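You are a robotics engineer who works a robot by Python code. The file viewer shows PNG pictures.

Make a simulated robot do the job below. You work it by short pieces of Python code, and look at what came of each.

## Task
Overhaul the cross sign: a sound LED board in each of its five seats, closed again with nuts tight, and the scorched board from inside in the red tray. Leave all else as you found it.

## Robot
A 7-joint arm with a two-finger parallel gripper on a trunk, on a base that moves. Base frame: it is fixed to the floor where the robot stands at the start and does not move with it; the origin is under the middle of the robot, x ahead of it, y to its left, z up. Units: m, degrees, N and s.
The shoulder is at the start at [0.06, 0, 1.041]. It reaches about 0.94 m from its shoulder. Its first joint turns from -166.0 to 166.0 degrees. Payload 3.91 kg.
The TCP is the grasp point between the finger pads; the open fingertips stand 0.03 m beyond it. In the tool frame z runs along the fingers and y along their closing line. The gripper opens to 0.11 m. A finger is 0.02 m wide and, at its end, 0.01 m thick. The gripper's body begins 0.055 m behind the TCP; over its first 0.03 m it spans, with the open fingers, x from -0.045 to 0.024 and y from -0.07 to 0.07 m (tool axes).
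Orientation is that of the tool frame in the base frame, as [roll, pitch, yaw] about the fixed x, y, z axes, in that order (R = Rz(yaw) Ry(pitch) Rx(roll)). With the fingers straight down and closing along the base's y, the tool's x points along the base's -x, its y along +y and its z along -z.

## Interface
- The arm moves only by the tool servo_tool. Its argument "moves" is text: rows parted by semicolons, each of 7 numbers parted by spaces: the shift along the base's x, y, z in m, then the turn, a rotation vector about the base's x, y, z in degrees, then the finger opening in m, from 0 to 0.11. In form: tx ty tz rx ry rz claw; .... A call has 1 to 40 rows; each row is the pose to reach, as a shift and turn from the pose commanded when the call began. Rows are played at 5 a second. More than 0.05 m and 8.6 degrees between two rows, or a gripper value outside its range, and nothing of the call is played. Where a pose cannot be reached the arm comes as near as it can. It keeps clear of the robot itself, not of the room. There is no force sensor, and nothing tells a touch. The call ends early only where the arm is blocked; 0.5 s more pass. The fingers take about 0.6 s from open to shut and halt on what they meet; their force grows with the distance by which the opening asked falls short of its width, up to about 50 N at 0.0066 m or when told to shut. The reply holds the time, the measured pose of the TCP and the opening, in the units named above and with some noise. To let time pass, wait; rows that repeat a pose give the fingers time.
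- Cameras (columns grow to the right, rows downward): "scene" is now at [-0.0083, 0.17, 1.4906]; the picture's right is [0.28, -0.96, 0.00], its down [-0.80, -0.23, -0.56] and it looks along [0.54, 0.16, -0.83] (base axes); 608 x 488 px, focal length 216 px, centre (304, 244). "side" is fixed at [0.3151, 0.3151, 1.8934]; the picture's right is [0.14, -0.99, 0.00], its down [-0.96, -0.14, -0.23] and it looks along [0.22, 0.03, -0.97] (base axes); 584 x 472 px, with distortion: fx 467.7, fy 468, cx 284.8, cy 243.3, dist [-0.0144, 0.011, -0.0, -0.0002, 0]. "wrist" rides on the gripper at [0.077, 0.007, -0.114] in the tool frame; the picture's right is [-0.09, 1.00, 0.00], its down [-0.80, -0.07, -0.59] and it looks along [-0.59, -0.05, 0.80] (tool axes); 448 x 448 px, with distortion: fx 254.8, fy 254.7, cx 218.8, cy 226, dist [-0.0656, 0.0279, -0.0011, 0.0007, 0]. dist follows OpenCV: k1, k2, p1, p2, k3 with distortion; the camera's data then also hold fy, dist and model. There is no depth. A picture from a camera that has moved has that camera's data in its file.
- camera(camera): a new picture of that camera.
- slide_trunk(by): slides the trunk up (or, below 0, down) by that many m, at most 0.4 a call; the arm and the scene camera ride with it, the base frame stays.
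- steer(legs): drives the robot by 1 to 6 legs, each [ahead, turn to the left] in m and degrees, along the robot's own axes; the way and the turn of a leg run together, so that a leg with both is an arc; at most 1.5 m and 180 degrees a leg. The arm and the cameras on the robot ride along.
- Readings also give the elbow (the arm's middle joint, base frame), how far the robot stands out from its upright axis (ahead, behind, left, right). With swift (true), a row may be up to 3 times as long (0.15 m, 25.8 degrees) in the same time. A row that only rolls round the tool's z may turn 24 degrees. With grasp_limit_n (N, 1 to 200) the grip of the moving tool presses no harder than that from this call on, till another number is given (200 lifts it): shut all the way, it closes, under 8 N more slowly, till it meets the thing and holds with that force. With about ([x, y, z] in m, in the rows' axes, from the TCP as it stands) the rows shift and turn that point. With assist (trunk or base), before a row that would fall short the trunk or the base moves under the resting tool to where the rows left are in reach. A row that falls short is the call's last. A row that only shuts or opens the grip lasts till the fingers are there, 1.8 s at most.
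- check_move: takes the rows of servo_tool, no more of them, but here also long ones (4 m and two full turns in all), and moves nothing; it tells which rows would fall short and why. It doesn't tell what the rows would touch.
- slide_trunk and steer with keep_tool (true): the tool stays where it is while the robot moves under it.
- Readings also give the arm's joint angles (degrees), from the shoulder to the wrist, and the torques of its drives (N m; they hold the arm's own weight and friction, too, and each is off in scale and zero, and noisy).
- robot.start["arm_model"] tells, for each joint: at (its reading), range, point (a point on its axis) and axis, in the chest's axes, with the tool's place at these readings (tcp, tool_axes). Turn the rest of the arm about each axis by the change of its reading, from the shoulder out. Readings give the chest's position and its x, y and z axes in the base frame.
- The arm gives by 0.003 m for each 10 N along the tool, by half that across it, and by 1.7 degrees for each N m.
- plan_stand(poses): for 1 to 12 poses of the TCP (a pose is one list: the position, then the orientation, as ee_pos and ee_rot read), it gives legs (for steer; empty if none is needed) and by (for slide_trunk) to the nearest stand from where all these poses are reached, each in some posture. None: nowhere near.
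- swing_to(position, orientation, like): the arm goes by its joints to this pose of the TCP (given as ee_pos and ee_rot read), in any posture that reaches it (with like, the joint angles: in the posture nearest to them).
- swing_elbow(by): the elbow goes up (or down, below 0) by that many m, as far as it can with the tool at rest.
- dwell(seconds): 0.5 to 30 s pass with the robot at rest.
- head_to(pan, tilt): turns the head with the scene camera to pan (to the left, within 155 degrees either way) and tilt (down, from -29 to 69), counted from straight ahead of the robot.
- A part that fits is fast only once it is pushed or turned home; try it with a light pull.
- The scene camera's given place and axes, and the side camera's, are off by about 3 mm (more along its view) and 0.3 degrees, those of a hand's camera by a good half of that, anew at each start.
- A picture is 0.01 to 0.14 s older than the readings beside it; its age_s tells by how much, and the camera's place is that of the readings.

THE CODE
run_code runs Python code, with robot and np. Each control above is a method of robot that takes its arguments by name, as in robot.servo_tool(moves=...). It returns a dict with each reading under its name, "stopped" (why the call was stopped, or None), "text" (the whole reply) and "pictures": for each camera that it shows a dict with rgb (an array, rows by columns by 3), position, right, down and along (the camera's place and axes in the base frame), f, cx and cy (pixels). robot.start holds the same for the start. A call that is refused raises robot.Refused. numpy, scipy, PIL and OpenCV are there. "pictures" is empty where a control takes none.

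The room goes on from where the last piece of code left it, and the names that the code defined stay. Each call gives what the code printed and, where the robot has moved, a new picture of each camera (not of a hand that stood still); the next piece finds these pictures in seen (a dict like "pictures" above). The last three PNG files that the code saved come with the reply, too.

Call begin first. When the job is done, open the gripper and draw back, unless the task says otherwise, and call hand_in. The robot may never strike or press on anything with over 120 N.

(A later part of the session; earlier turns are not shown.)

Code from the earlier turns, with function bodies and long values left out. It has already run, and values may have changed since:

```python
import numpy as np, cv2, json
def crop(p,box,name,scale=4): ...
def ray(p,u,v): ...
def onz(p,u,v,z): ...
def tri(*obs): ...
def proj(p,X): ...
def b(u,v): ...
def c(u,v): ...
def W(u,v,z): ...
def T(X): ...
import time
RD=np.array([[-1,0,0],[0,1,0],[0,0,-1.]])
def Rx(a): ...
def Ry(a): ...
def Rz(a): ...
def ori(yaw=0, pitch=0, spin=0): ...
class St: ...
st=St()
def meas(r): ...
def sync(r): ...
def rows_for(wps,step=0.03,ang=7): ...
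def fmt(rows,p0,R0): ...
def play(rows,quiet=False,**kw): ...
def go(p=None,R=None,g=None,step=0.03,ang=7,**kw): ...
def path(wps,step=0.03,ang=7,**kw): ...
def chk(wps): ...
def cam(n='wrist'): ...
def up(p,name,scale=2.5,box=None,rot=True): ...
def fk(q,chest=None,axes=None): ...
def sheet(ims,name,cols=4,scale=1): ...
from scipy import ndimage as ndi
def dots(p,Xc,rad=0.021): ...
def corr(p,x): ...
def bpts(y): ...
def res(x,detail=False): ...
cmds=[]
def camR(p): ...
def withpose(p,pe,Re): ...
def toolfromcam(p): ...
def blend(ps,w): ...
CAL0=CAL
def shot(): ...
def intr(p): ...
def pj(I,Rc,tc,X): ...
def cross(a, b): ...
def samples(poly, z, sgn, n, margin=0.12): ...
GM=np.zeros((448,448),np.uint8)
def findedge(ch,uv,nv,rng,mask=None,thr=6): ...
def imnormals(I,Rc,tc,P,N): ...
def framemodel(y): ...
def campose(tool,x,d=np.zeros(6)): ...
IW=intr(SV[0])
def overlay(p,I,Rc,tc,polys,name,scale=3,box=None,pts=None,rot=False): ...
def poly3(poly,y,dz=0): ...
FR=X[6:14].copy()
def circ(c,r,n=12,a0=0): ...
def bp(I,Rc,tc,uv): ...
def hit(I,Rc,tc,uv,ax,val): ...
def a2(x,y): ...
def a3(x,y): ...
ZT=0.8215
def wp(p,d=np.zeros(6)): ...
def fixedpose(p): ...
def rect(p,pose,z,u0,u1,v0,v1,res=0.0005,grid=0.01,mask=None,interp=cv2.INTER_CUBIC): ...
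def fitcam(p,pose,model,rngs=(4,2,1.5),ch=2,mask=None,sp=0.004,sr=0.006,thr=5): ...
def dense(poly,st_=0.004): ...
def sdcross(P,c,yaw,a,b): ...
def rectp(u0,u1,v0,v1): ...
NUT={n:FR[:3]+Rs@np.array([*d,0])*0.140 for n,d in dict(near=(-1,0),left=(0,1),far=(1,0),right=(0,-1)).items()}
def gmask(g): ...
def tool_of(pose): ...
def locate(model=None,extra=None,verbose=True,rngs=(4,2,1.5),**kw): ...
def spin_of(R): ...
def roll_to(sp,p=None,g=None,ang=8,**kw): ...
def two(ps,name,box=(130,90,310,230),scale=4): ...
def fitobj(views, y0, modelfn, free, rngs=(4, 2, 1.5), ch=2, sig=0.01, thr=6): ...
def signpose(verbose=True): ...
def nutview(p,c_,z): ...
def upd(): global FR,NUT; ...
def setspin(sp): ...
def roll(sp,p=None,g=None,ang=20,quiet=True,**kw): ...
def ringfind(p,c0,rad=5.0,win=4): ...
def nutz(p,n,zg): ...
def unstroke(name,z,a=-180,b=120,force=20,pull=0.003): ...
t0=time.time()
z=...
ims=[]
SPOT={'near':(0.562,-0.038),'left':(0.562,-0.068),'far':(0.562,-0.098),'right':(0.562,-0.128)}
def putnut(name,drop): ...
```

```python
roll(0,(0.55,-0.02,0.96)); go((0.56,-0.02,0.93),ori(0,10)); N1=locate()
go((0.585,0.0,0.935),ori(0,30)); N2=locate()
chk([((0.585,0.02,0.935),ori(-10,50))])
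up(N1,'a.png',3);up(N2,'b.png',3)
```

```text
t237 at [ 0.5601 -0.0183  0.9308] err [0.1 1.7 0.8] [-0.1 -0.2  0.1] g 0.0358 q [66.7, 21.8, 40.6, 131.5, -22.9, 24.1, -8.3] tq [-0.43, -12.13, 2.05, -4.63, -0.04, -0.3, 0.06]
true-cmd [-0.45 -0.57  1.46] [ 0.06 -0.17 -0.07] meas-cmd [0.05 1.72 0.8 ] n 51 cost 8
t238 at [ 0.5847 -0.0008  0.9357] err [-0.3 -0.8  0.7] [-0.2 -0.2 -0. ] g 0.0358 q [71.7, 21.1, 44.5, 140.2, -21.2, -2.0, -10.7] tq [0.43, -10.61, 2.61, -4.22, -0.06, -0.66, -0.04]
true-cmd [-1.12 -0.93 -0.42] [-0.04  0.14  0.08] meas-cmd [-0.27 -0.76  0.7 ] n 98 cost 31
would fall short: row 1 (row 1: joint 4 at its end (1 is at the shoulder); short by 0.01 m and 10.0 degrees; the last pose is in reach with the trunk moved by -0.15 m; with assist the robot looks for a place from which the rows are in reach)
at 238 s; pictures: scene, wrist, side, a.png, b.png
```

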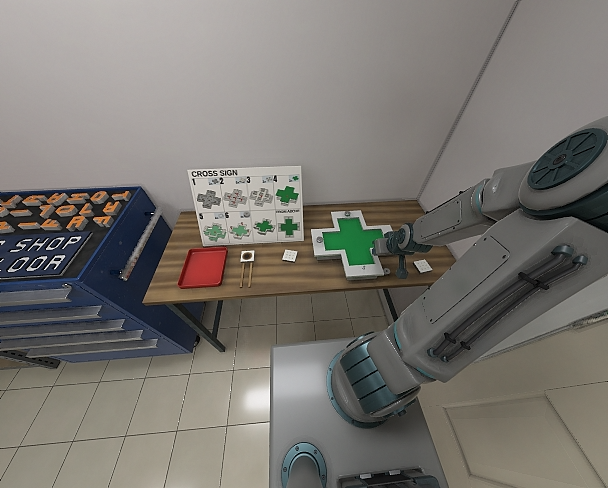

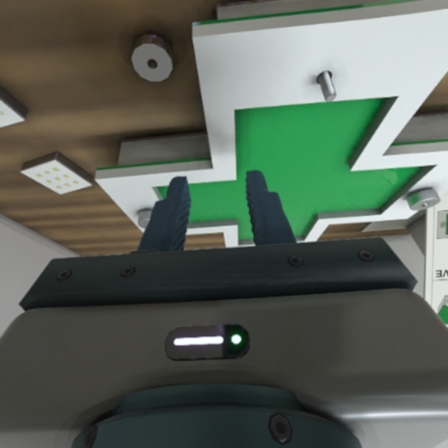

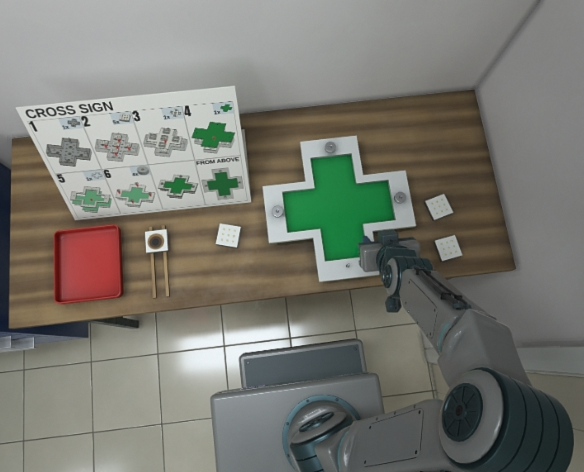

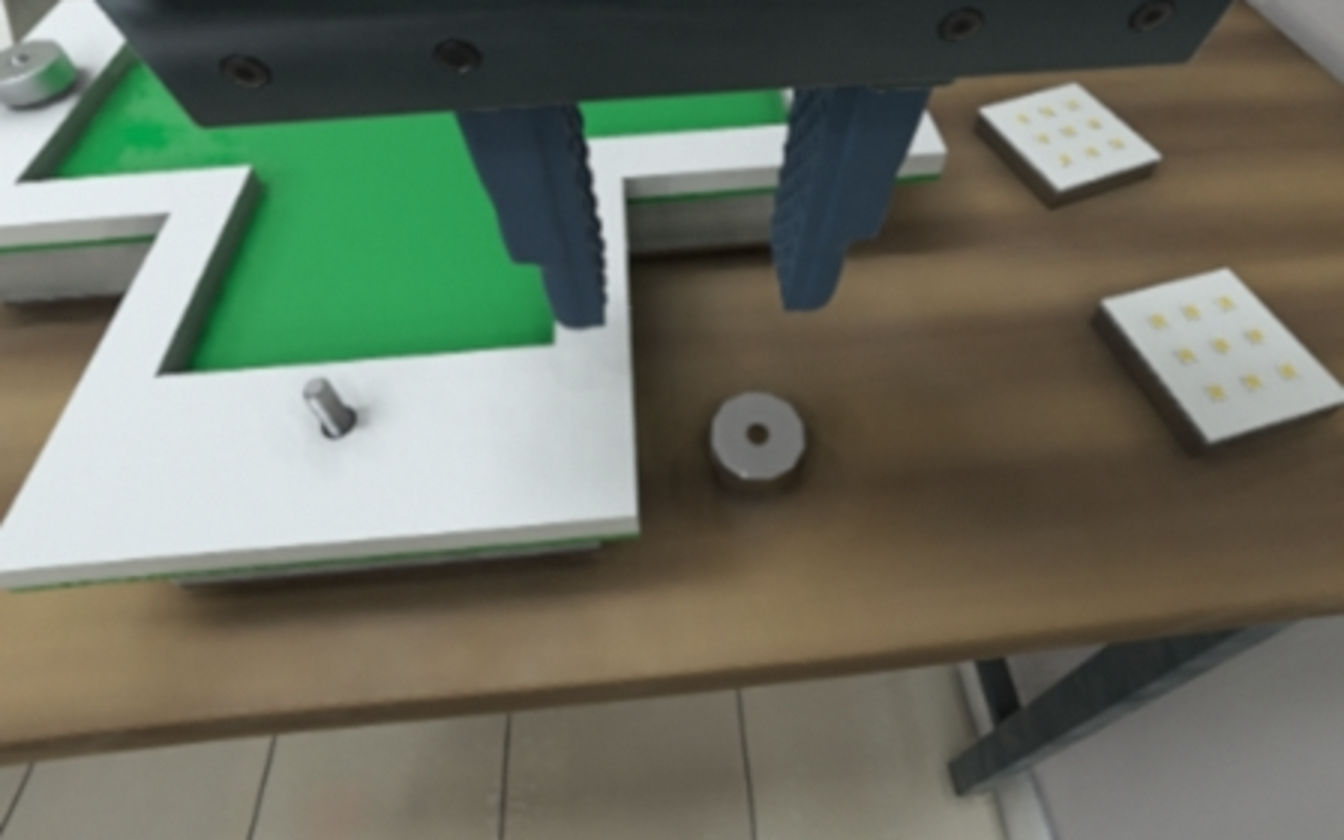

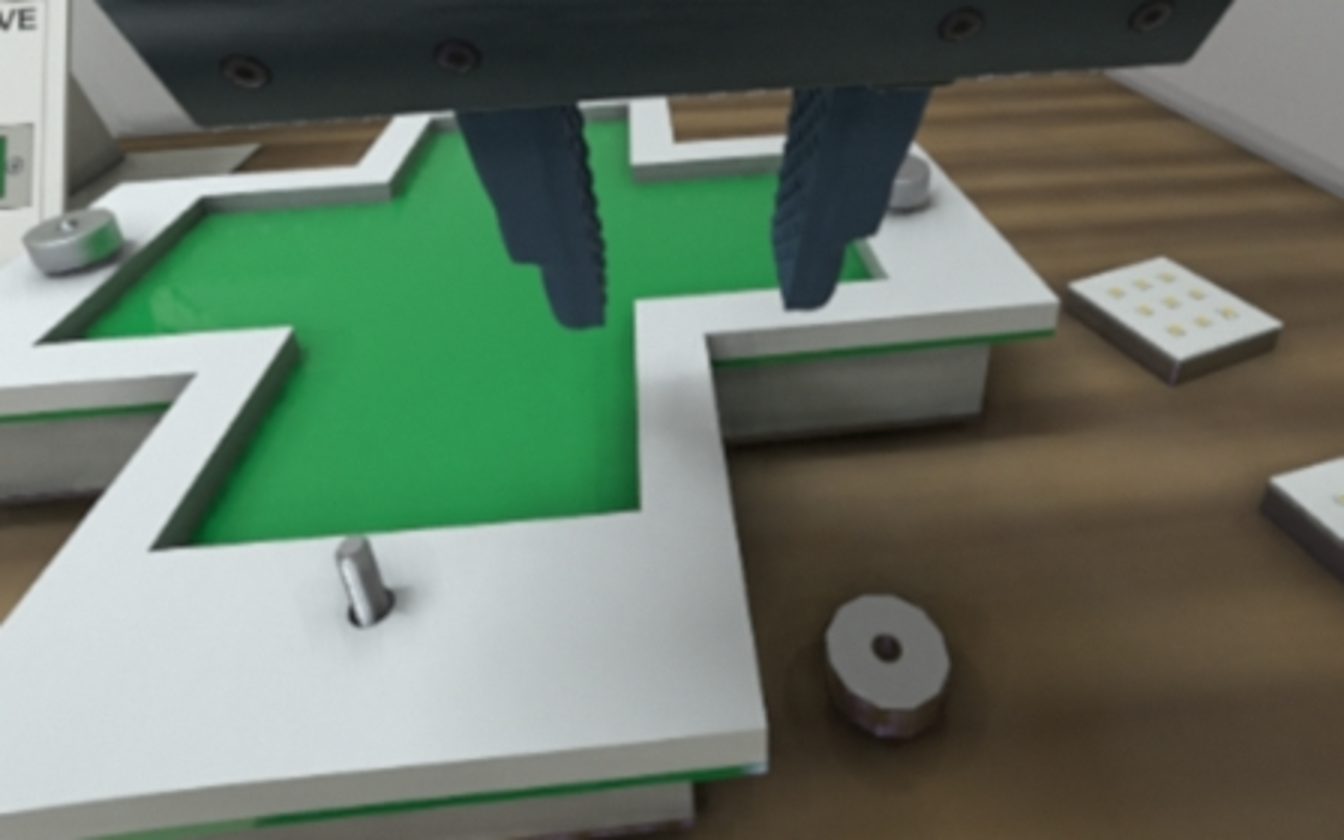

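```python
def tri2(*obs):
    A=np.zeros((3,3));b_=np.zeros(3);rs=[]
    for p,pose,uv in obs:
        d=bp(intr(p),*pose,[uv])[0];o=pose[1];M=np.eye(3)-np.outer(d,d);A+=M;b_+=M@o;rs.append((o,M))
    X=np.linalg.solve(A,b_); return X,[round(float(np.linalg.norm(M@(X-o))),4) for o,M in rs]
def t12(a,b_): return tri2((N1,N1['pose'],a3(*a)),(N2,N2['pose'],a3(*b_)))
print('nut hole',t12((758,433),(886,647)))
print('stud tip',t12((316,386),(353,546)))
print('bd2 corner top',t12((1058,192),(1177,366)),'bottom',t12((1054,208),(1174,384)))
print('bd2 centre',t12((1068,131),(1172,303)))
print('bd3 corner',t12((1100,300),(1271,478)),t12((1093,320),(1262,510)))
print('housing bottom',hit(IW,*N2['pose'],[a3(979,414),a3(725,446)],0,FR[0]-0.055))
```

```text
nut hole (array([ 0.5628, -0.0378,  0.8315]), [0.0001, 0.0001])
stud tip (array([0.5539, 0.0621, 0.8873]), [0.0001, 0.0001])
bd2 corner top (array([ 0.6516, -0.1681,  0.8234]), [0.0001, 0.0001]) bottom (array([ 0.6489, -0.1668,  0.8178]), [0.0002, 0.0002])
bd2 centre (array([ 0.6776, -0.1822,  0.8302]), [0.0003, 0.0003])
bd3 corner (array([ 0.5955, -0.1542,  0.8321]), [0.0002, 0.0002]) (array([ 0.5995, -0.1601,  0.8147]), [0.0001, 0.0001])
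housing bottom [[ 0.6381 -0.0917  0.8239]
 [ 0.6381 -0.0107  0.8207]]
at 238 s; pictures: none, as the robot has not moved
```

```python
go((0.57,0.0,0.96),ori(0,0),quiet=True); st.sp=0
n=NUT['left']; roll(-90,(n[0],n[1],0.96)); go((n[0],n[1],0.925),quiet=True); go((n[0],n[1],0.9055),step=0.008); A=locate()
go(g=0,grasp_limit_n=20); B=locate(); print(nutz(B,n,0.886))
for sp in (-93,-96,-99,-102,-106,-110):
    r=roll(sp); print(sp,round(spin_of(meas(r)[1]),1),r['joint torques'],r['gripper_width'])
    if abs(r['joint torques'][6])>0.25: break
C=locate(); upd()
two([A,B,C],'a.png',(170,140,270,220),5)
```

```text
t245 at [0.6932 0.2028 0.9069] err [0.9 0.3 1.4] [-0.3  0.4 -0. ] g 0.0358 q [11.4, 34.2, 19.8, 108.6, -17.4, 40.4, 109.4] tq [-0.34, -18.64, 2.14, -5.52, 0.02, -0.08, 0.04]
true-cmd [-0.33 -0.61  0.45] [-0.18  0.28  0.02] meas-cmd [0.87 0.25 1.4 ] n 16 cost 1
t246 at [0.6928 0.2029 0.9068] err [0.5 0.4 1.3] [-0.2 -0.1  0. ] g 0.0248 q [11.3, 34.1, 19.6, 109.0, -17.6, 39.8, 109.6] tq [-0.57, -18.23, 1.95, -5.09, -0.02, -0.12, 0.05]
true-cmd [-0.23 -0.64  0.34] [-0.14 -0.08 -0.05] meas-cmd [0.48 0.36 1.3 ] n 18 cost 1
(np.float64(0.8806999999999994), np.float64(4.482653108002733), array([221.3856, 190.5599]), np.float64(2.757453371555214))
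-93 -93.0 [-0.63, -18.93, 1.91, -4.57, 0.27, 0.4, 0.06] 0.025
-96 -96.0 [-0.61, -18.57, 2.13, -4.52, 0.27, 0.59, -0.02] 0.0245
-99 -99.1 [1.04, -17.53, 0.94, -5.33, -0.23, 0.12, -0.08] 0.0241
-102 -101.9 [-0.49, -18.33, 1.49, -5.35, 0.08, -0.19, -0.05] 0.0239
-106 -105.8 [-0.01, -19.57, 2.02, -5.93, 0.07, -0.3, 0.04] 0.0232
-110 -109.4 [-0.57, -19.95, 1.43, -6.34, 0.22, -0.2, 0.13] 0.0232
true-cmd [ 0.2  -0.2   0.19] [0.   0.32 0.61] meas-cmd [0.17 0.75 0.6 ] n 28 cost 23
sign moved (mm, mm, deg) [-0.18 -0.31] 0.16 92 35
at 250 s; pictures: scene, wrist, side, a.png
```

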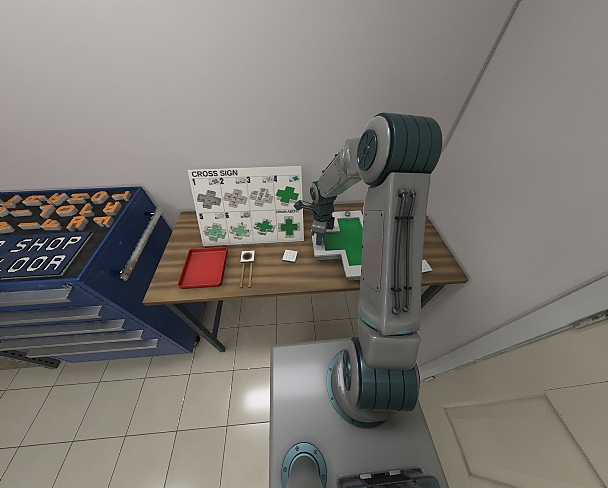

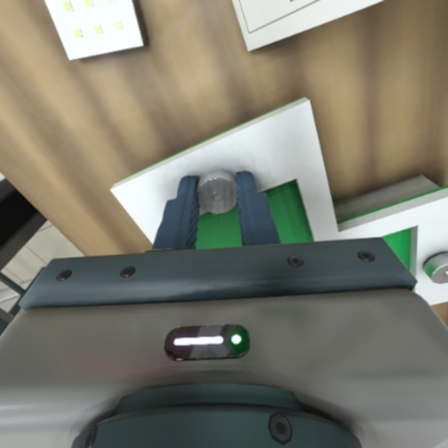

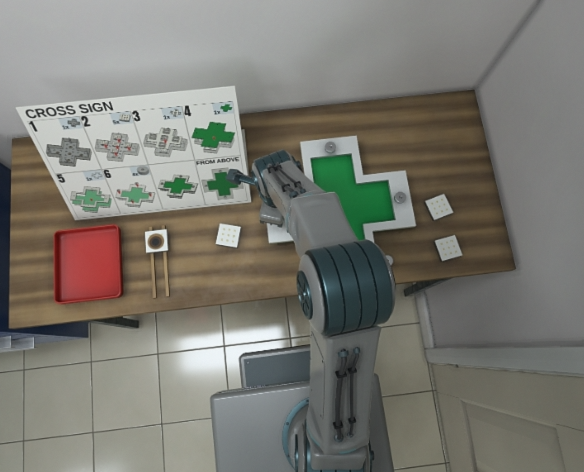

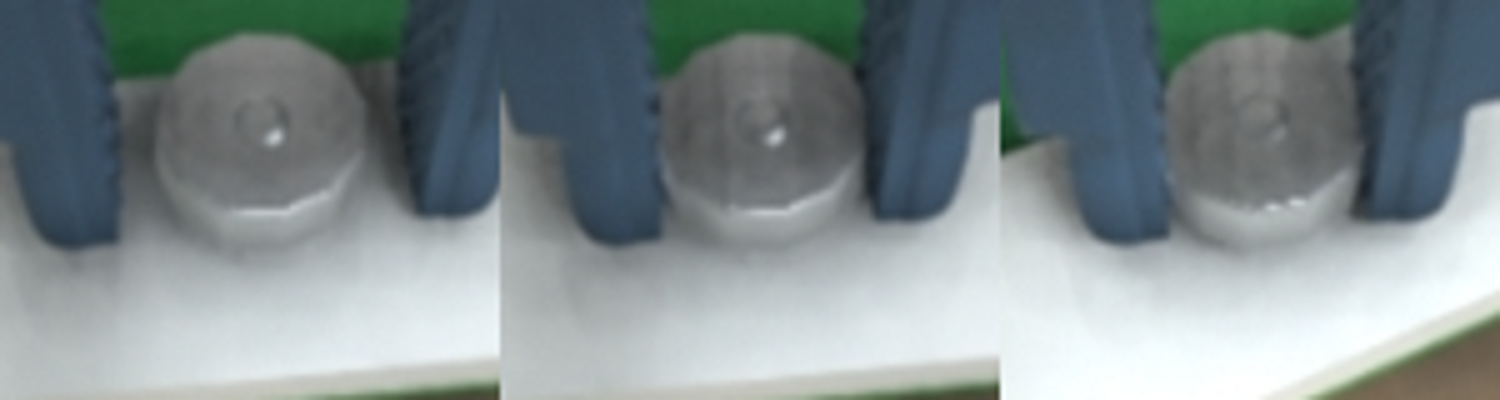

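```python
for sp in (-106,-103,-100,-97,-94,-90,-85,-80,-70,-60):
    r=roll(sp); print(sp,round(spin_of(meas(r)[1]),1),r['joint torques'],r['gripper_width'])
D=locate()
roll(120); E=locate(); print(st.last['text']); go(g=0.036); upd()
two([D,E],'a.png',(170,140,270,220),5)
```

```text
-106 -106.2 [0.12, -19.12, 2.05, -6.32, -0.13, -0.22, -0.07] 0.0232
-103 -103.2 [-0.53, -19.64, 2.33, -6.17, -0.04, -0.19, -0.12] 0.0232
-100 -100.2 [-0.03, -19.27, 2.18, -6.28, -0.12, -0.21, -0.1] 0.0232
-97 -97.3 [1.26, -19.42, 1.1, -5.89, -0.37, -0.12, -0.11] 0.0232
-94 -94.4 [0.27, -19.18, 2.13, -6.01, -0.16, -0.19, -0.1] 0.0232
-90 -90.1 [1.56, -18.92, 1.24, -6.16, -0.46, 0.13, -0.05] 0.0232
-85 -85.0 [0.15, -18.79, 2.35, -6.29, -0.2, -0.06, -0.04] 0.0232
-80 -79.8 [0.51, -18.82, 2.51, -6.33, -0.19, -0.1, -0.02] 0.0232
-70 -70.0 [0.21, -18.99, 3.02, -6.25, -0.13, -0.34, 0.02] 0.0232
-60 -59.9 [-0.01, -18.86, 3.39, -6.24, -0.09, -0.2, 0.06] 0.0232
true-cmd [-0.8   2.34  1.52] [-0.21  0.06 -0.07] meas-cmd [0.1  0.87 0.7 ] n 25 cost 24
true-cmd [0.18 0.03 1.24] [-0.02  0.02 -0.05] meas-cmd [-0.08  0.2   1.2 ] n 40 cost 7
time: 257.6
ee_pos: [0.6162, 0.375, 0.9067]
ee_rot: [180.0, 0.0, -45.0]
gripper_width: 0.0232
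joint angles: [41.5, 53.3, 64.8, 108.9, -57.9, 58.8, -69.6]
joint torques: [0.22, -17.8, 7.85, -3.9, -0.19, 0.13, -0.04]
elbow: [0.4578, 0.1047, 1.2732]
joints allow a turn about the tool's z of: [340.0, -110.0]
trunk travel left (down, up): [-0.506, 0.104]
robot x, y, heading: [0.1034, 0.196, 15.7]
stands out: [0.603, 0.256, 0.258, 0.265]
chest position: [0.1027, 0.1955, 1.0612]
chest axes: [[0.9626, 0.2708, 0.0], [-0.2708, 0.9626, -0.0001], [0.0, 0.0001, 1.0]]
head pan, tilt: [-5.1, 50.1]
t258 at [0.6925 0.2027 0.9066] err [0.1 0.1 1.1] [ 0.1 -0.1  0.1] g 0.0365 q [41.5, 53.3, 64.8, 108.9, -57.9, 58.8, -69.7] tq [-0.19, -17.8, 7.73, -3.69, -0.05, -0.1, 0.05]
sign moved (mm, mm, deg) [-0.06 -0.35] 0.16 99 29
at 258 s; pictures: scene, wrist, side, a.png
```

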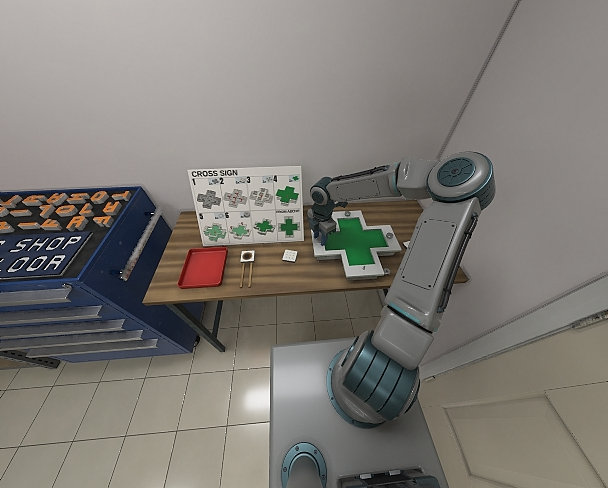

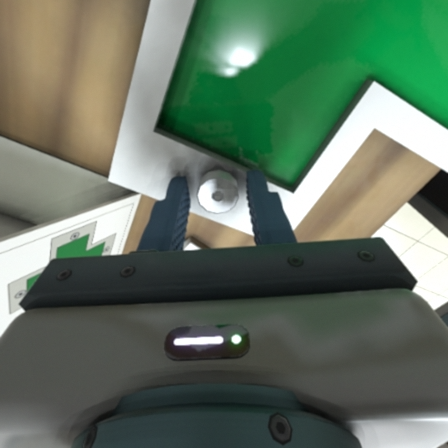

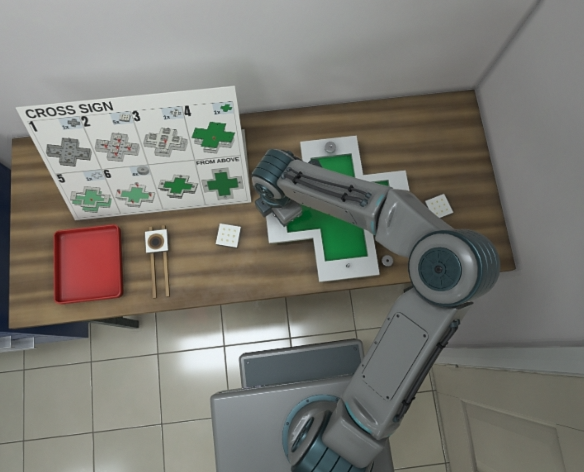

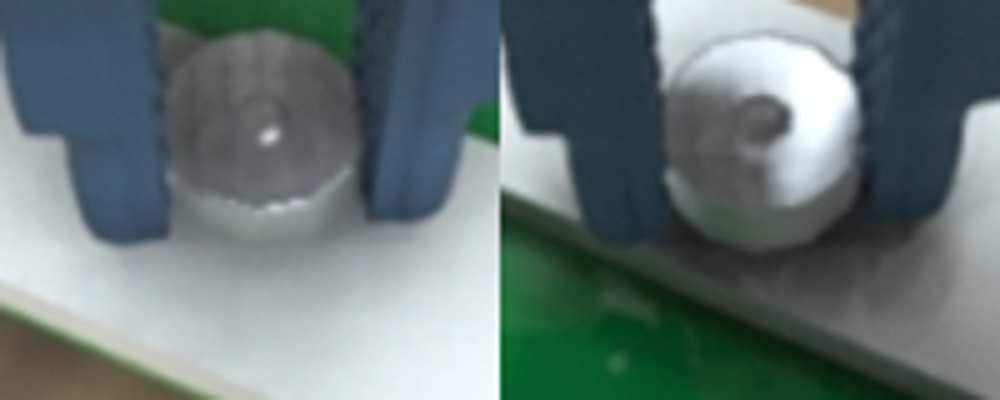

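```python
def unscrew(name,z,nmax=6,a=-180,b=120,skip=0):
    ims=[]
    for i in range(nmax):
        if i<skip:
            n=NUT[name]; roll(a,ang=23.5); go((n[0],n[1],z),quiet=True); go(g=0,grasp_limit_n=20,quiet=True); w=st.last['gripper_width']
            roll(b,ang=20); print('stroke',w,st.last['gripper_width'],'elbow',T(st.last['elbow'])); go(g=0.036,quiet=True); z+=0.0008; upd(); continue
        B,C,nz=unstroke(name,z,a,b); ims+=[C]
        if C['true'][0][2]-B['true'][0][2]>0.0015 or C['ee'][0][2]-B['ee'][0][2]>0.0015:
            go(st.p+[0,0,0.003],quiet=True); D=locate(); ims+=[D]
            if D['true'][0][2]-B['true'][0][2]>0.004: print('free'); return True,ims,D
            go(st.p-[0,0,0.003],quiet=True)
        go(st.p-[0,0,0.003],quiet=True); go(g=0.036,quiet=True); z+=0.0008; upd()
    return False,ims,None
def liftoff():
    for dz in (0.005,0.010,0.012):
        go(st.p+[0,0,dz],step=0.004,quiet=True); q=locate()
        if q['true'][0][2]-st.p[2]<-0.003: raise RuntimeError('held')
    return q
ok,ims,D=unscrew('left',0.9062,5,skip=2)
if ok: ims.append(liftoff())
two(ims,'a.png',(170,140,270,220),5)
```

```text
stroke 0.0246 0.0246 elbow [0.4614 0.035  1.3172]
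sign moved (mm, mm, deg) [-0.09 -0.36] 0.18 99 32
stroke 0.0247 0.0235 elbow [0.4594 0.0536 1.3318]
sign moved (mm, mm, deg) [-0.09 -0.38] 0.17 101 31
left z cmd 0.9078 true [0.9096 0.9098] meas [0.9085 0.9086] nut top [np.float64(0.8888), np.float64(0.8887)] px [216.9 194.9] [216.8 194.9] w 0.0249 0.0248 elbow v 0.07
sign moved (mm, mm, deg) [-0.11 -0.31] 0.17 99 33
left z cmd 0.9086 true [0.9097 0.9097] meas [0.9105 0.9105] nut top [np.float64(0.8897), np.float64(0.8892)] px [217.2 198.1] [217.2 198. ] w 0.0247 0.0233 elbow v 0.06
sign moved (mm, mm, deg) [-0.09 -0.33] 0.15 99 34
left z cmd 0.9094 true [0.9105 0.9134] meas [0.9102 0.9132] nut top [np.float64(0.8898), np.float64(0.893)] px [216.9 195.5] [216.9 195.5] w 0.0251 0.0251 elbow v 0.07
true-cmd [-0.17  0.01  0.75] [-0.05 -0.06 -0.07] meas-cmd [-1.31  1.31  1.3 ] n 41 cost 5
free
true-cmd [ 0.19 -0.85  1.28] [-0.03 -0.06 -0.13] meas-cmd [-0.98 -0.95  0.9 ] n 43 cost 9
true-cmd [0.32 0.51 0.75] [ 0.   -0.08 -0.1 ] meas-cmd [0.34 1.28 1.  ] n 44 cost 6
true-cmd [0.42 0.15 1.34] [-0.01 -0.05 -0.09] meas-cmd [-0.27  0.93  2.  ] n 47 cost 7
at 313 s; pictures: scene, wrist, side, a.png
```

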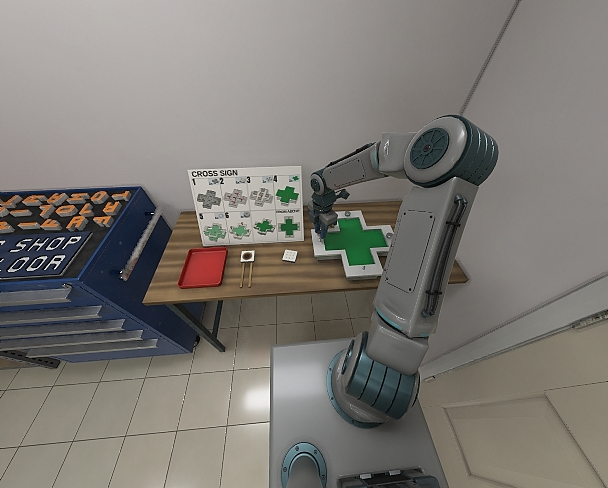

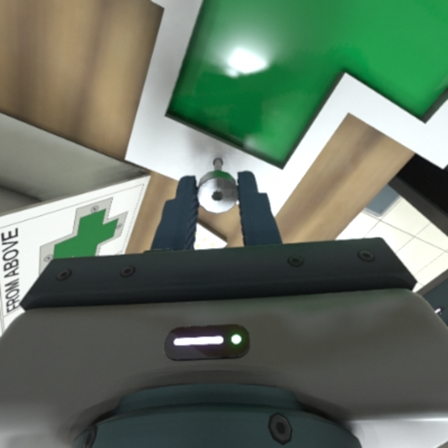

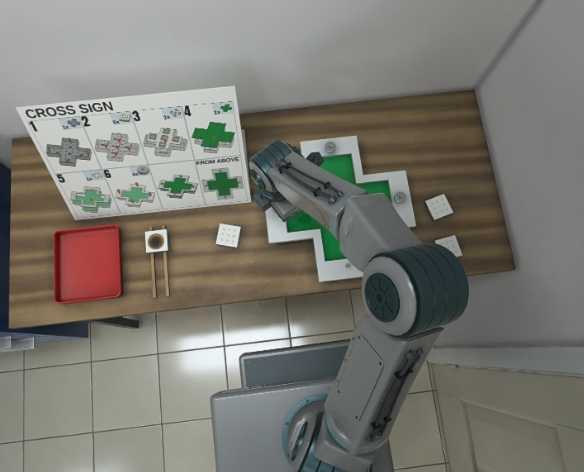

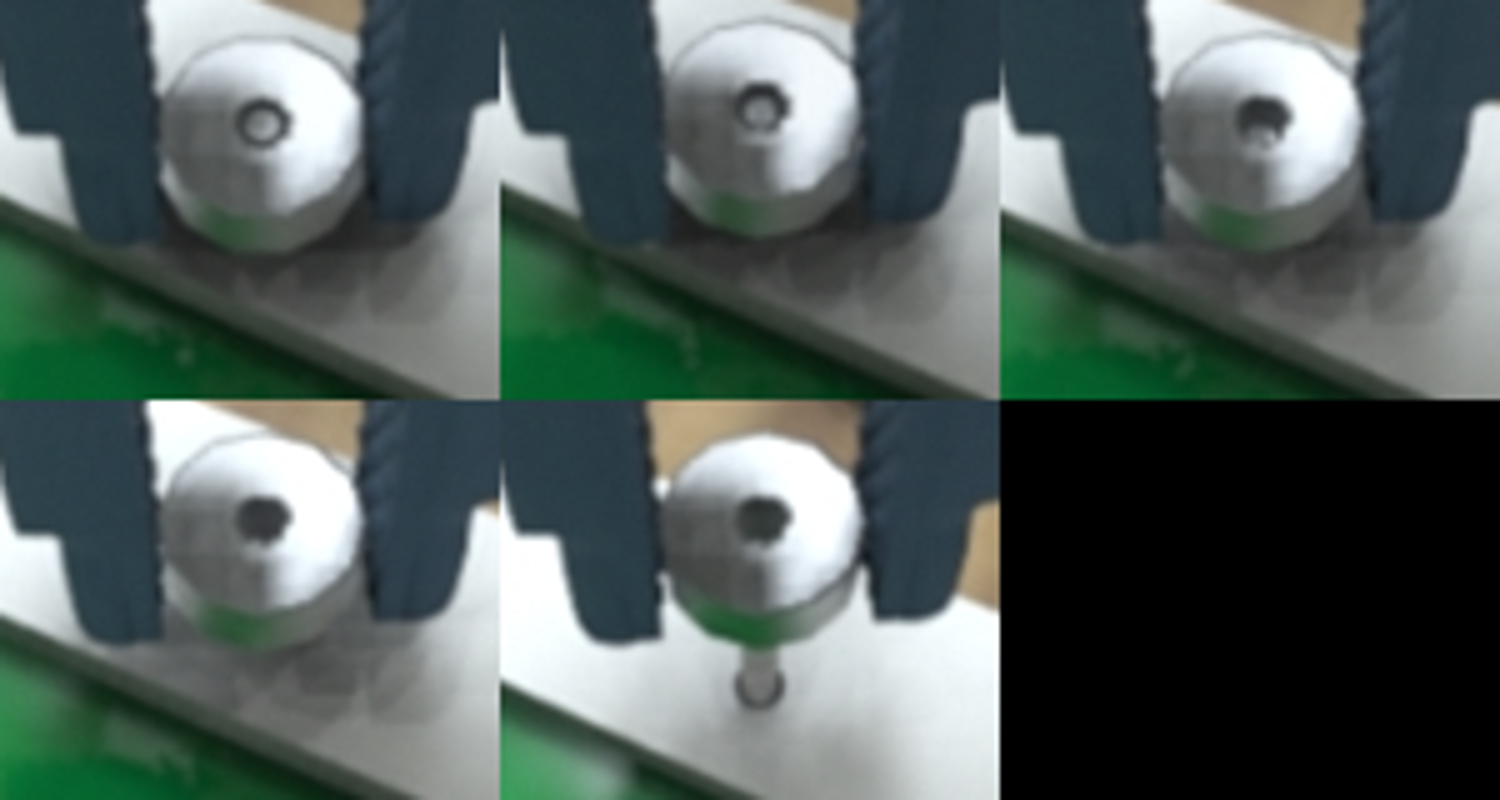

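```python
im1=putnut('left',0.0315)
n=NUT['far']; roll(0,(0.70,0.03,0.955)); go((n[0],n[1],0.955)); print(st.last['text'])
r=robot.check_move(moves=fmt([(np.array([n[0],n[1],0.9055]),Rz(a)@RD,0.036) for a in (0,-60,-120,-170)],st.p,st.R)); print(r['text'])
r=robot.check_move(moves=fmt([(np.array([n[0],n[1],0.9055]),Rz(a)@RD,0.036) for a in (0,60,120)],st.p,st.R)); print(r['text'])
two(im1,'a.png',(150,110,290,230),3.5)
```

```text
elbow [ 0.3481 -0.0318  1.3577]
t319 at [ 0.5601 -0.0672  0.8579] err [-1.9  0.8  1.9] [ 0.2 -0.3  0.2] g 0.0251 q [58.9, 36.0, 29.7, 122.3, -34.9, 30.0, -92.7] tq [-0.58, -15.78, 2.75, -4.06, -0.06, -0.1, 0.05]
t320 at [ 0.5603 -0.0682  0.8541] err [-1.7 -0.2  1.6] [ 0.2 -0.2  0.2] g 0.0251 q [58.6, 36.4, 29.2, 122.3, -35.3, 29.6, -92.3] tq [-0.38, -16.0, 2.63, -4.07, -0.07, -0.11, 0.02]
t320 at [ 0.5604 -0.0685  0.8538] err [-1.6 -0.5  1.3] [ 0.2 -0.2 -0.1] g 0.0356 q [58.4, 36.4, 29.1, 122.2, -35.2, 29.6, -91.9] tq [-0.16, -16.64, 2.96, -4.0, 0.0, -0.01, -0.03]
t327 at [0.832  0.063  0.9559] err [-1.1 -0.3  0.9] [-0.  -0.   0.1] g 0.0356 q [19.0, 47.8, 16.3, 71.3, -13.6, 62.7, -0.9] tq [-0.74, -22.82, 2.11, -7.1, 0.03, -0.09, 0.04]
time: 327.2
ee_pos: [0.7873, 0.2762, 0.9559]
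ee_rot: [-180.0, 0.0, -164.9]
gripper_width: 0.0356
joint angles: [19.0, 47.8, 16.3, 71.3, -13.6, 62.7, -0.9]
joint torques: [-0.74, -22.82, 2.11, -7.1, 0.03, -0.09, 0.04]
elbow: [0.4667, 0.2039, 1.292]
joints allow a turn about the tool's z of: [210.0, -190.0]
trunk travel left (down, up): [-0.506, 0.104]
robot x, y, heading: [0.1034, 0.196, 15.7]
stands out: [0.726, 0.256, 0.258, 0.258]
chest position: [0.1016, 0.195, 1.0606]
chest axes: [[0.9626, 0.2709, -0.0002], [-0.2709, 0.9626, -0.0001], [0.0002, 0.0001, 1.0]]
head pan, tilt: [-5.1, 50.1]
every row is in reach
every row is in reach
at 327 s; pictures: scene, wrist, side, a.png
```

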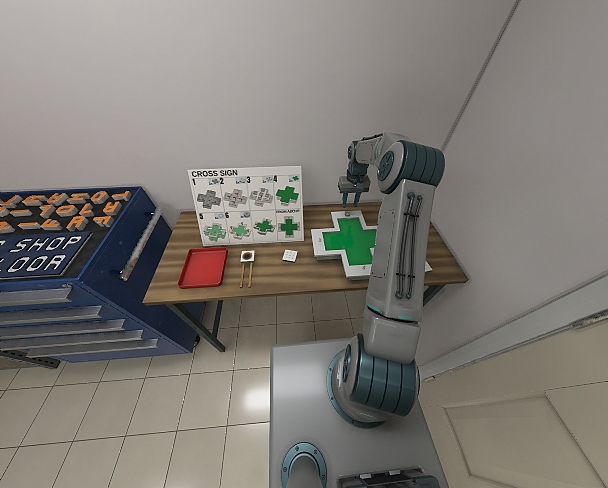

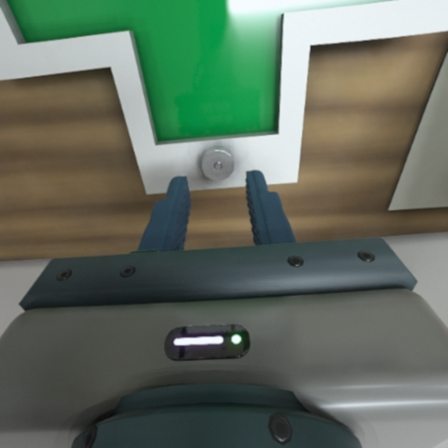

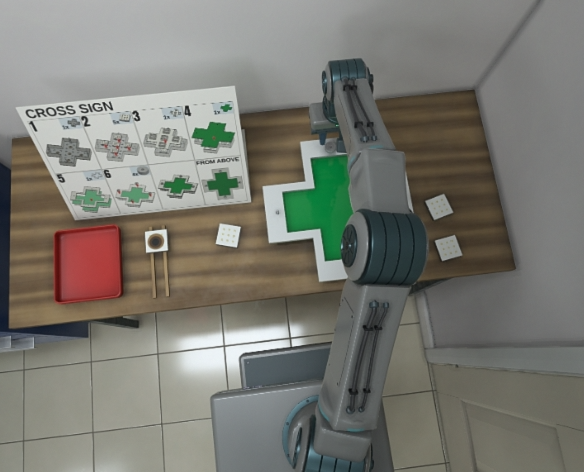

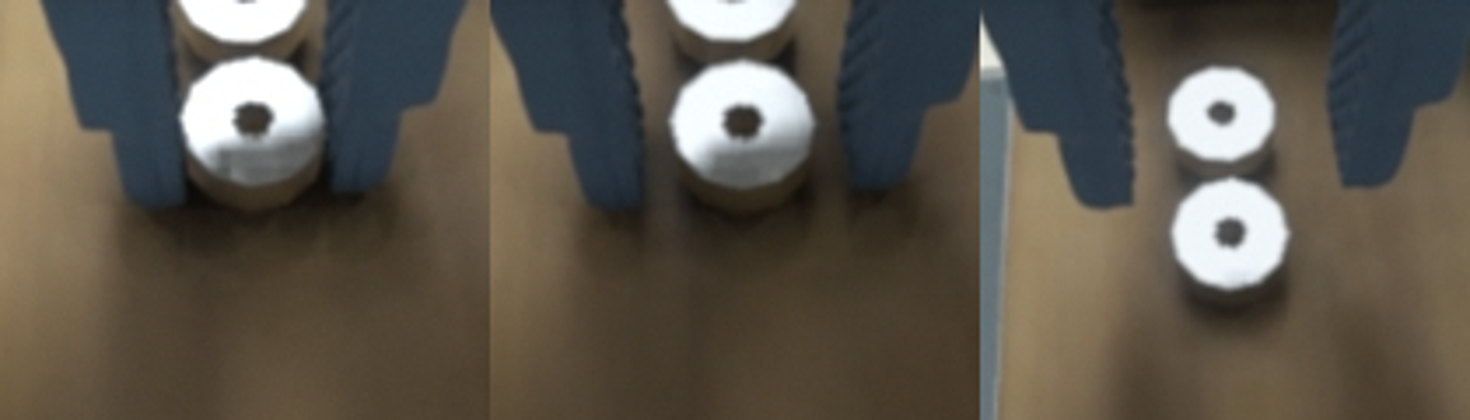

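```python
go((n[0],n[1],0.925),quiet=True); q=locate()
go((n[0],n[1],0.9055),step=0.008,quiet=True)
ok,ims,D=unscrew('far',0.9055,7,a=-155,b=150,skip=4)
if ok: ims.append(liftoff())
two(ims,'a.png',(170,140,270,220),5)
```

```text
true-cmd [ 0.2  -0.24  0.08] [-0.06  0.02  0.08] meas-cmd [1.35 0.03 0.7 ] n 47 cost 14
stroke 0.0234 0.0237 elbow [ 0.5064 -0.0031  1.2294]
sign moved (mm, mm, deg) [-0.09 -0.35] 0.14 127 39
stroke 0.0245 0.0233 elbow [ 0.5083 -0.0019  1.2338]
sign moved (mm, mm, deg) [-0.11 -0.33] 0.15 125 37
stroke 0.0243 0.0241 elbow [ 0.5034 -0.0017  1.2297]
sign moved (mm, mm, deg) [-0.08 -0.32] 0.16 125 37
stroke 0.0251 0.0251 elbow [ 0.5069 -0.0042  1.2326]
sign moved (mm, mm, deg) [-0.09 -0.33] 0.16 126 39
far z cmd 0.9087 true [0.91   0.9116] meas [0.91   0.9122] nut top [np.float64(0.8897), np.float64(0.8915)] px [216.8 194.4] [216.9 194.6] w 0.0248 0.025 elbow v -0.00
true-cmd [-0.51  0.26  0.21] [-0.05 -0.2   0.02] meas-cmd [0.42 0.06 1.7 ] n 34 cost 3
free
true-cmd [-0.4   0.07  0.23] [-0.06 -0.17  0.02] meas-cmd [-1.12 -0.25  1.1 ] n 35 cost 2
true-cmd [0.15 0.12 0.29] [-0.02 -0.2   0.02] meas-cmd [-0.61 -0.7   1.9 ] n 38 cost 5
true-cmd [-0.61  0.63  0.52] [-0.07 -0.17  0.05] meas-cmd [0.21 0.43 1.9 ] n 40 cost 3
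at 379 s; pictures: scene, wrist, side, a.png
```

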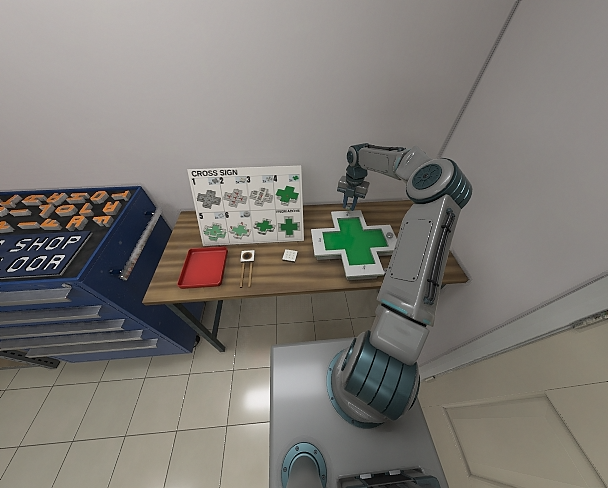

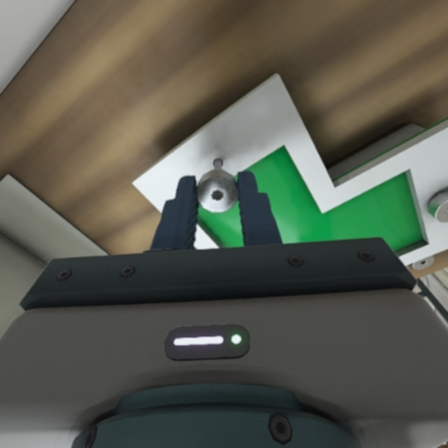

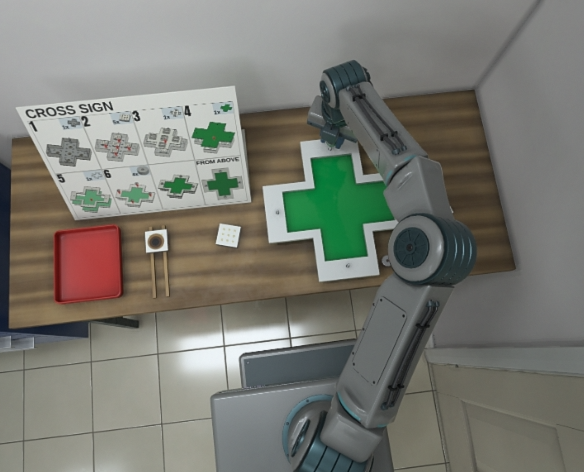

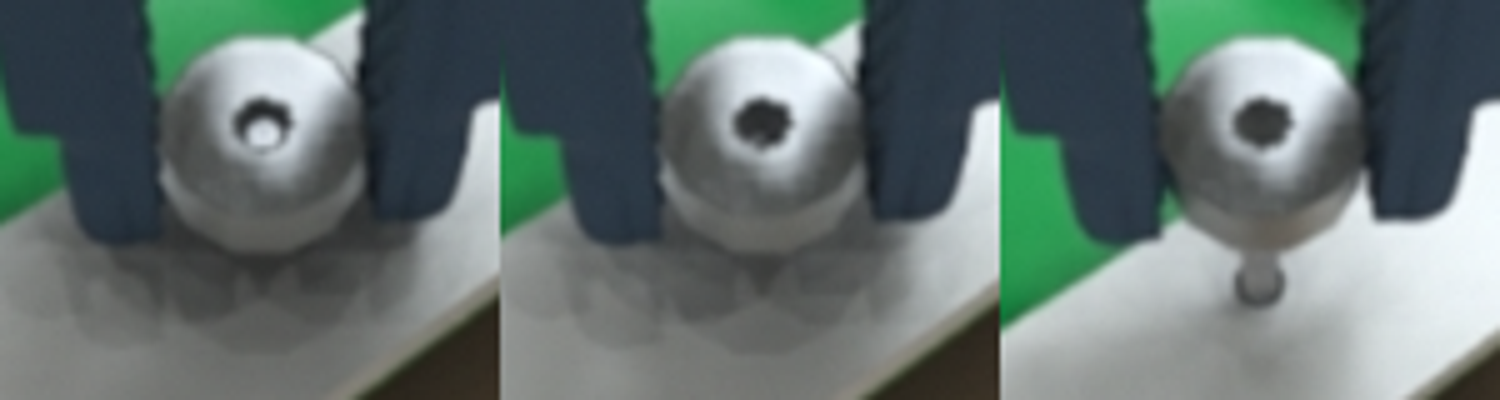

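```python
im1=putnut('far',0.0315)
n=NUT['right']; roll(0,(n[0],n[1],0.955)); go((n[0],n[1],0.925),quiet=True); q=locate(); print(st.last['text'])
go((n[0],n[1],0.9055),step=0.008,quiet=True)
ok,ims,D=unscrew('right',0.9055,7,a=-200,b=105,skip=4)
if ok: ims.append(liftoff())
two(im1+ims,'a.png',(170,140,270,220),5)
```

```text
elbow [ 0.339  -0.0568  1.3483]
t385 at [ 0.5618 -0.0983  0.8581] err [-0.2 -0.3  2.1] [0.1 0.  0.1] g 0.025 q [63.4, 38.3, 32.0, 118.6, -36.9, 33.1, -94.5] tq [-0.47, -17.54, 3.32, -4.03, -0.05, -0.03, 0.05]
t386 at [ 0.5607 -0.0981  0.8533] err [-1.3 -0.1  0.8] [-0.   0.   0.1] g 0.025 q [63.0, 38.7, 31.5, 118.7, -37.3, 32.6, -94.1] tq [-0.51, -16.75, 3.17, -3.9, -0.08, -0.12, 0.04]
t386 at [ 0.5606 -0.0981  0.8532] err [-1.4 -0.1  0.7] [-0.   0.   0.1] g 0.0359 q [63.0, 38.8, 31.5, 118.7, -37.4, 32.5, -94.1] tq [0.0, -16.71, 3.46, -4.11, 0.06, 0.0, -0.01]
true-cmd [1.02 0.62 0.6 ] [-0.05  0.03  0.02] meas-cmd [0.46 1.2  0.  ] n 31 cost 4
time: 392.0
ee_pos: [0.6904, 0.1061, 0.925]
ee_rot: [-180.0, 0.0, -165.0]
gripper_width: 0.0359
joint angles: [40.1, 38.3, 18.3, 96.1, -15.2, 48.0, -14.6]
joint torques: [-0.34, -19.97, 2.11, -5.92, -0.04, -0.02, 0.0]
elbow: [0.4056, 0.1133, 1.3371]
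joints allow a turn about the tool's z of: [240.0, -190.0]
trunk travel left (down, up): [-0.506, 0.104]
robot x, y, heading: [0.1034, 0.196, 15.7]
stands out: [0.596, 0.256, 0.258, 0.302]
chest position: [0.1024, 0.1948, 1.0615]
chest axes: [[0.9626, 0.2709, -0.0003], [-0.2709, 0.9626, 0.0001], [0.0004, 0.0, 1.0]]
head pan, tilt: [-5.1, 50.1]
stroke 0.0238 0.0235 elbow [ 0.3982 -0.0676  1.3015]
sign moved (mm, mm, deg) [-0.09 -0.35] 0.13 146 44
stroke 0.0244 0.0234 elbow [ 0.3954 -0.0664  1.3034]
sign moved (mm, mm, deg) [-0.09 -0.35] 0.13 146 44
stroke 0.0246 0.0244 elbow [ 0.3972 -0.0643  1.3033]
sign moved (mm, mm, deg) [-0.09 -0.35] 0.13 146 44
stroke 0.0248 0.0248 elbow [ 0.3983 -0.0602  1.306 ]
sign moved (mm, mm, deg) [-0.08 -0.36] 0.13 146 44
right z cmd 0.9087 true [0.9098 0.9128] meas [0.9093 0.9126] nut top [np.float64(0.8881), np.float64(0.892)] px [217. 194.] [217.  194.5] w 0.0248 0.0231 elbow v -0.07
true-cmd [0.06 0.33 0.39] [ 0.1  -0.03  0.04] meas-cmd [-0.13  0.37  1.  ] n 28 cost 3
free
true-cmd [ 0.43  0.45 -0.75] [0.11 0.11 0.02] meas-cmd [ 0.09  1.56 -0.  ] n 28 cost 2
true-cmd [ 0.55  0.16 -0.1 ] [ 0.02 -0.04  0.05] meas-cmd [-0.41  0.86  0.1 ] n 35 cost 6
true-cmd [-0.71  0.23  0.19] [ 0.12 -0.05  0.07] meas-cmd [-2.02  0.26 -0.2 ] n 37 cost 6
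at 445 s; pictures: scene, wrist, side, a.png
```

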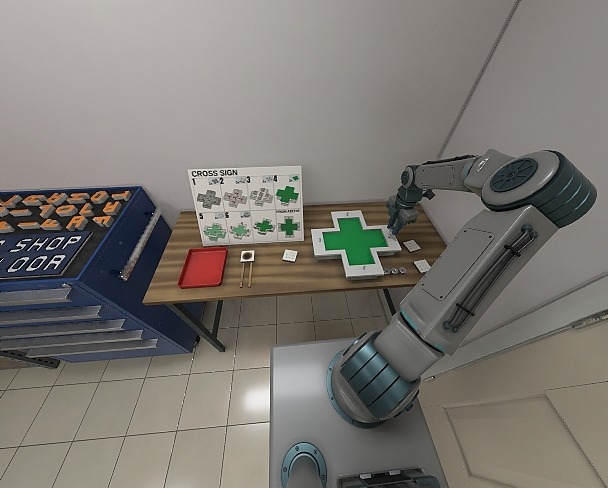

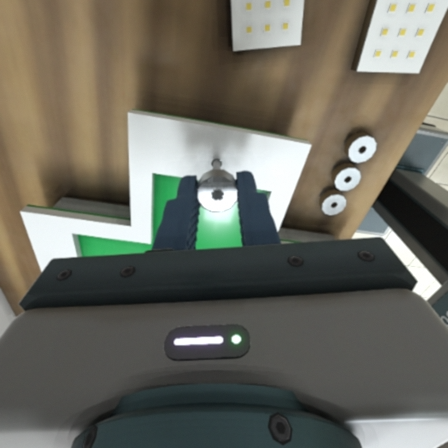

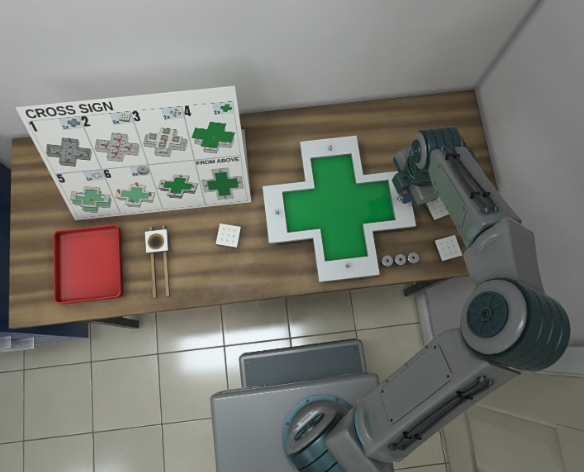

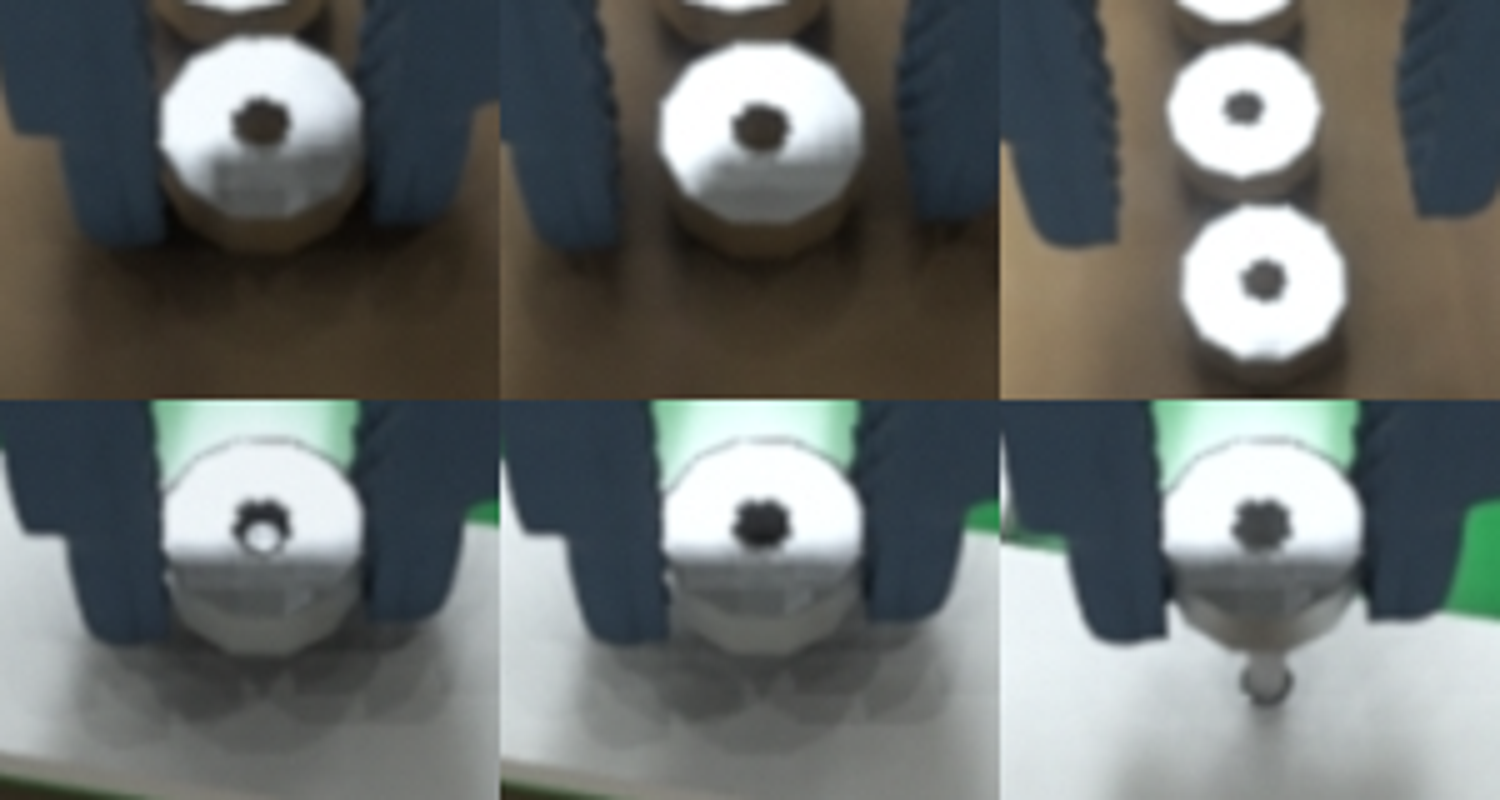

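```python
im1=putnut('right',0.0315)
def boardmodel(y):
    h=y[4]; P,N=samples(np.array([(h,-h),(h,h),(-h,h),(-h,-h)]),0,1,9); R=Rz(np.degrees(y[3])); return P@R.T+y[:3],N@R.T
def sq(y,dz=0): h=y[4]; return poly3(np.array([(h,-h),(h,h),(-h,h),(-h,-h)]),y,dz)
y0=np.array([0.6635,0.3223,0.8315,np.radians(-15.5),0.025])
for p,cm in zip(CAL0,cmds): p['tool']=blend([toolfromcam(p),p['ee'],cm],(1.2,1,1))
BD1,n_,c_=fitobj([(p,wp(p),GM) for p in CAL0],y0,boardmodel,[0,1,2,3,4],rngs=(4,3,3)); print(BD1*1000,np.degrees(BD1[3]),n_,c_)
roll(0,(0.66,0.15,0.96)); roll(-90+np.degrees(BD1[3]),(BD1[0],BD1[1],0.96),g=0.068)
go((BD1[0],BD1[1],0.885)); q=shot(); overlay(q,IW,*wp(q),[sq(BD1)],'a.png',3,(0,0,448,280),rot=True);
```

```text
elbow [ 0.3267 -0.0737  1.3397]
t449 at [ 0.5615 -0.1284  0.8577] err [-0.5 -0.4  1.7] [ 0.  -0.   0.3] g 0.0231 q [67.9, 41.2, 34.8, 114.9, -39.5, 36.3, -96.2] tq [0.4, -18.17, 3.79, -4.06, -0.05, -0.09, 0.06]
t450 at [ 0.5614 -0.1272  0.8536] err [-0.6  0.8  1.1] [ 0.  -0.   0.3] g 0.0231 q [67.7, 41.3, 34.5, 115.2, -39.8, 35.7, -95.9] tq [-0.59, -18.13, 3.73, -4.16, -0.04, -0.1, 0.05]
t451 at [ 0.5615 -0.1274  0.8536] err [-0.5  0.6  1.1] [ 0.  -0.   0.3] g 0.0364 q [67.7, 41.4, 34.5, 115.1, -39.9, 35.7, -95.9] tq [-0.09, -17.23, 3.94, -4.26, 0.02, -0.01, -0.01]
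[ 663.6501  322.2636  830.0917 -275.4734   25.2083] -15.783463923832967 468 245.29338260837994
t460 at [0.6656 0.322  0.8856] err [ 2.  -0.3  0.6] [-0.1  0.4  0.2] g 0.0683 q [-16.0, 34.9, 3.3, 109.4, -3.1, 36.1, 127.3] tq [-0.02, -18.34, 0.35, -5.32, 0.07, -0.04, -0.02]
at 460 s; pictures: scene, wrist, side, a.png
```

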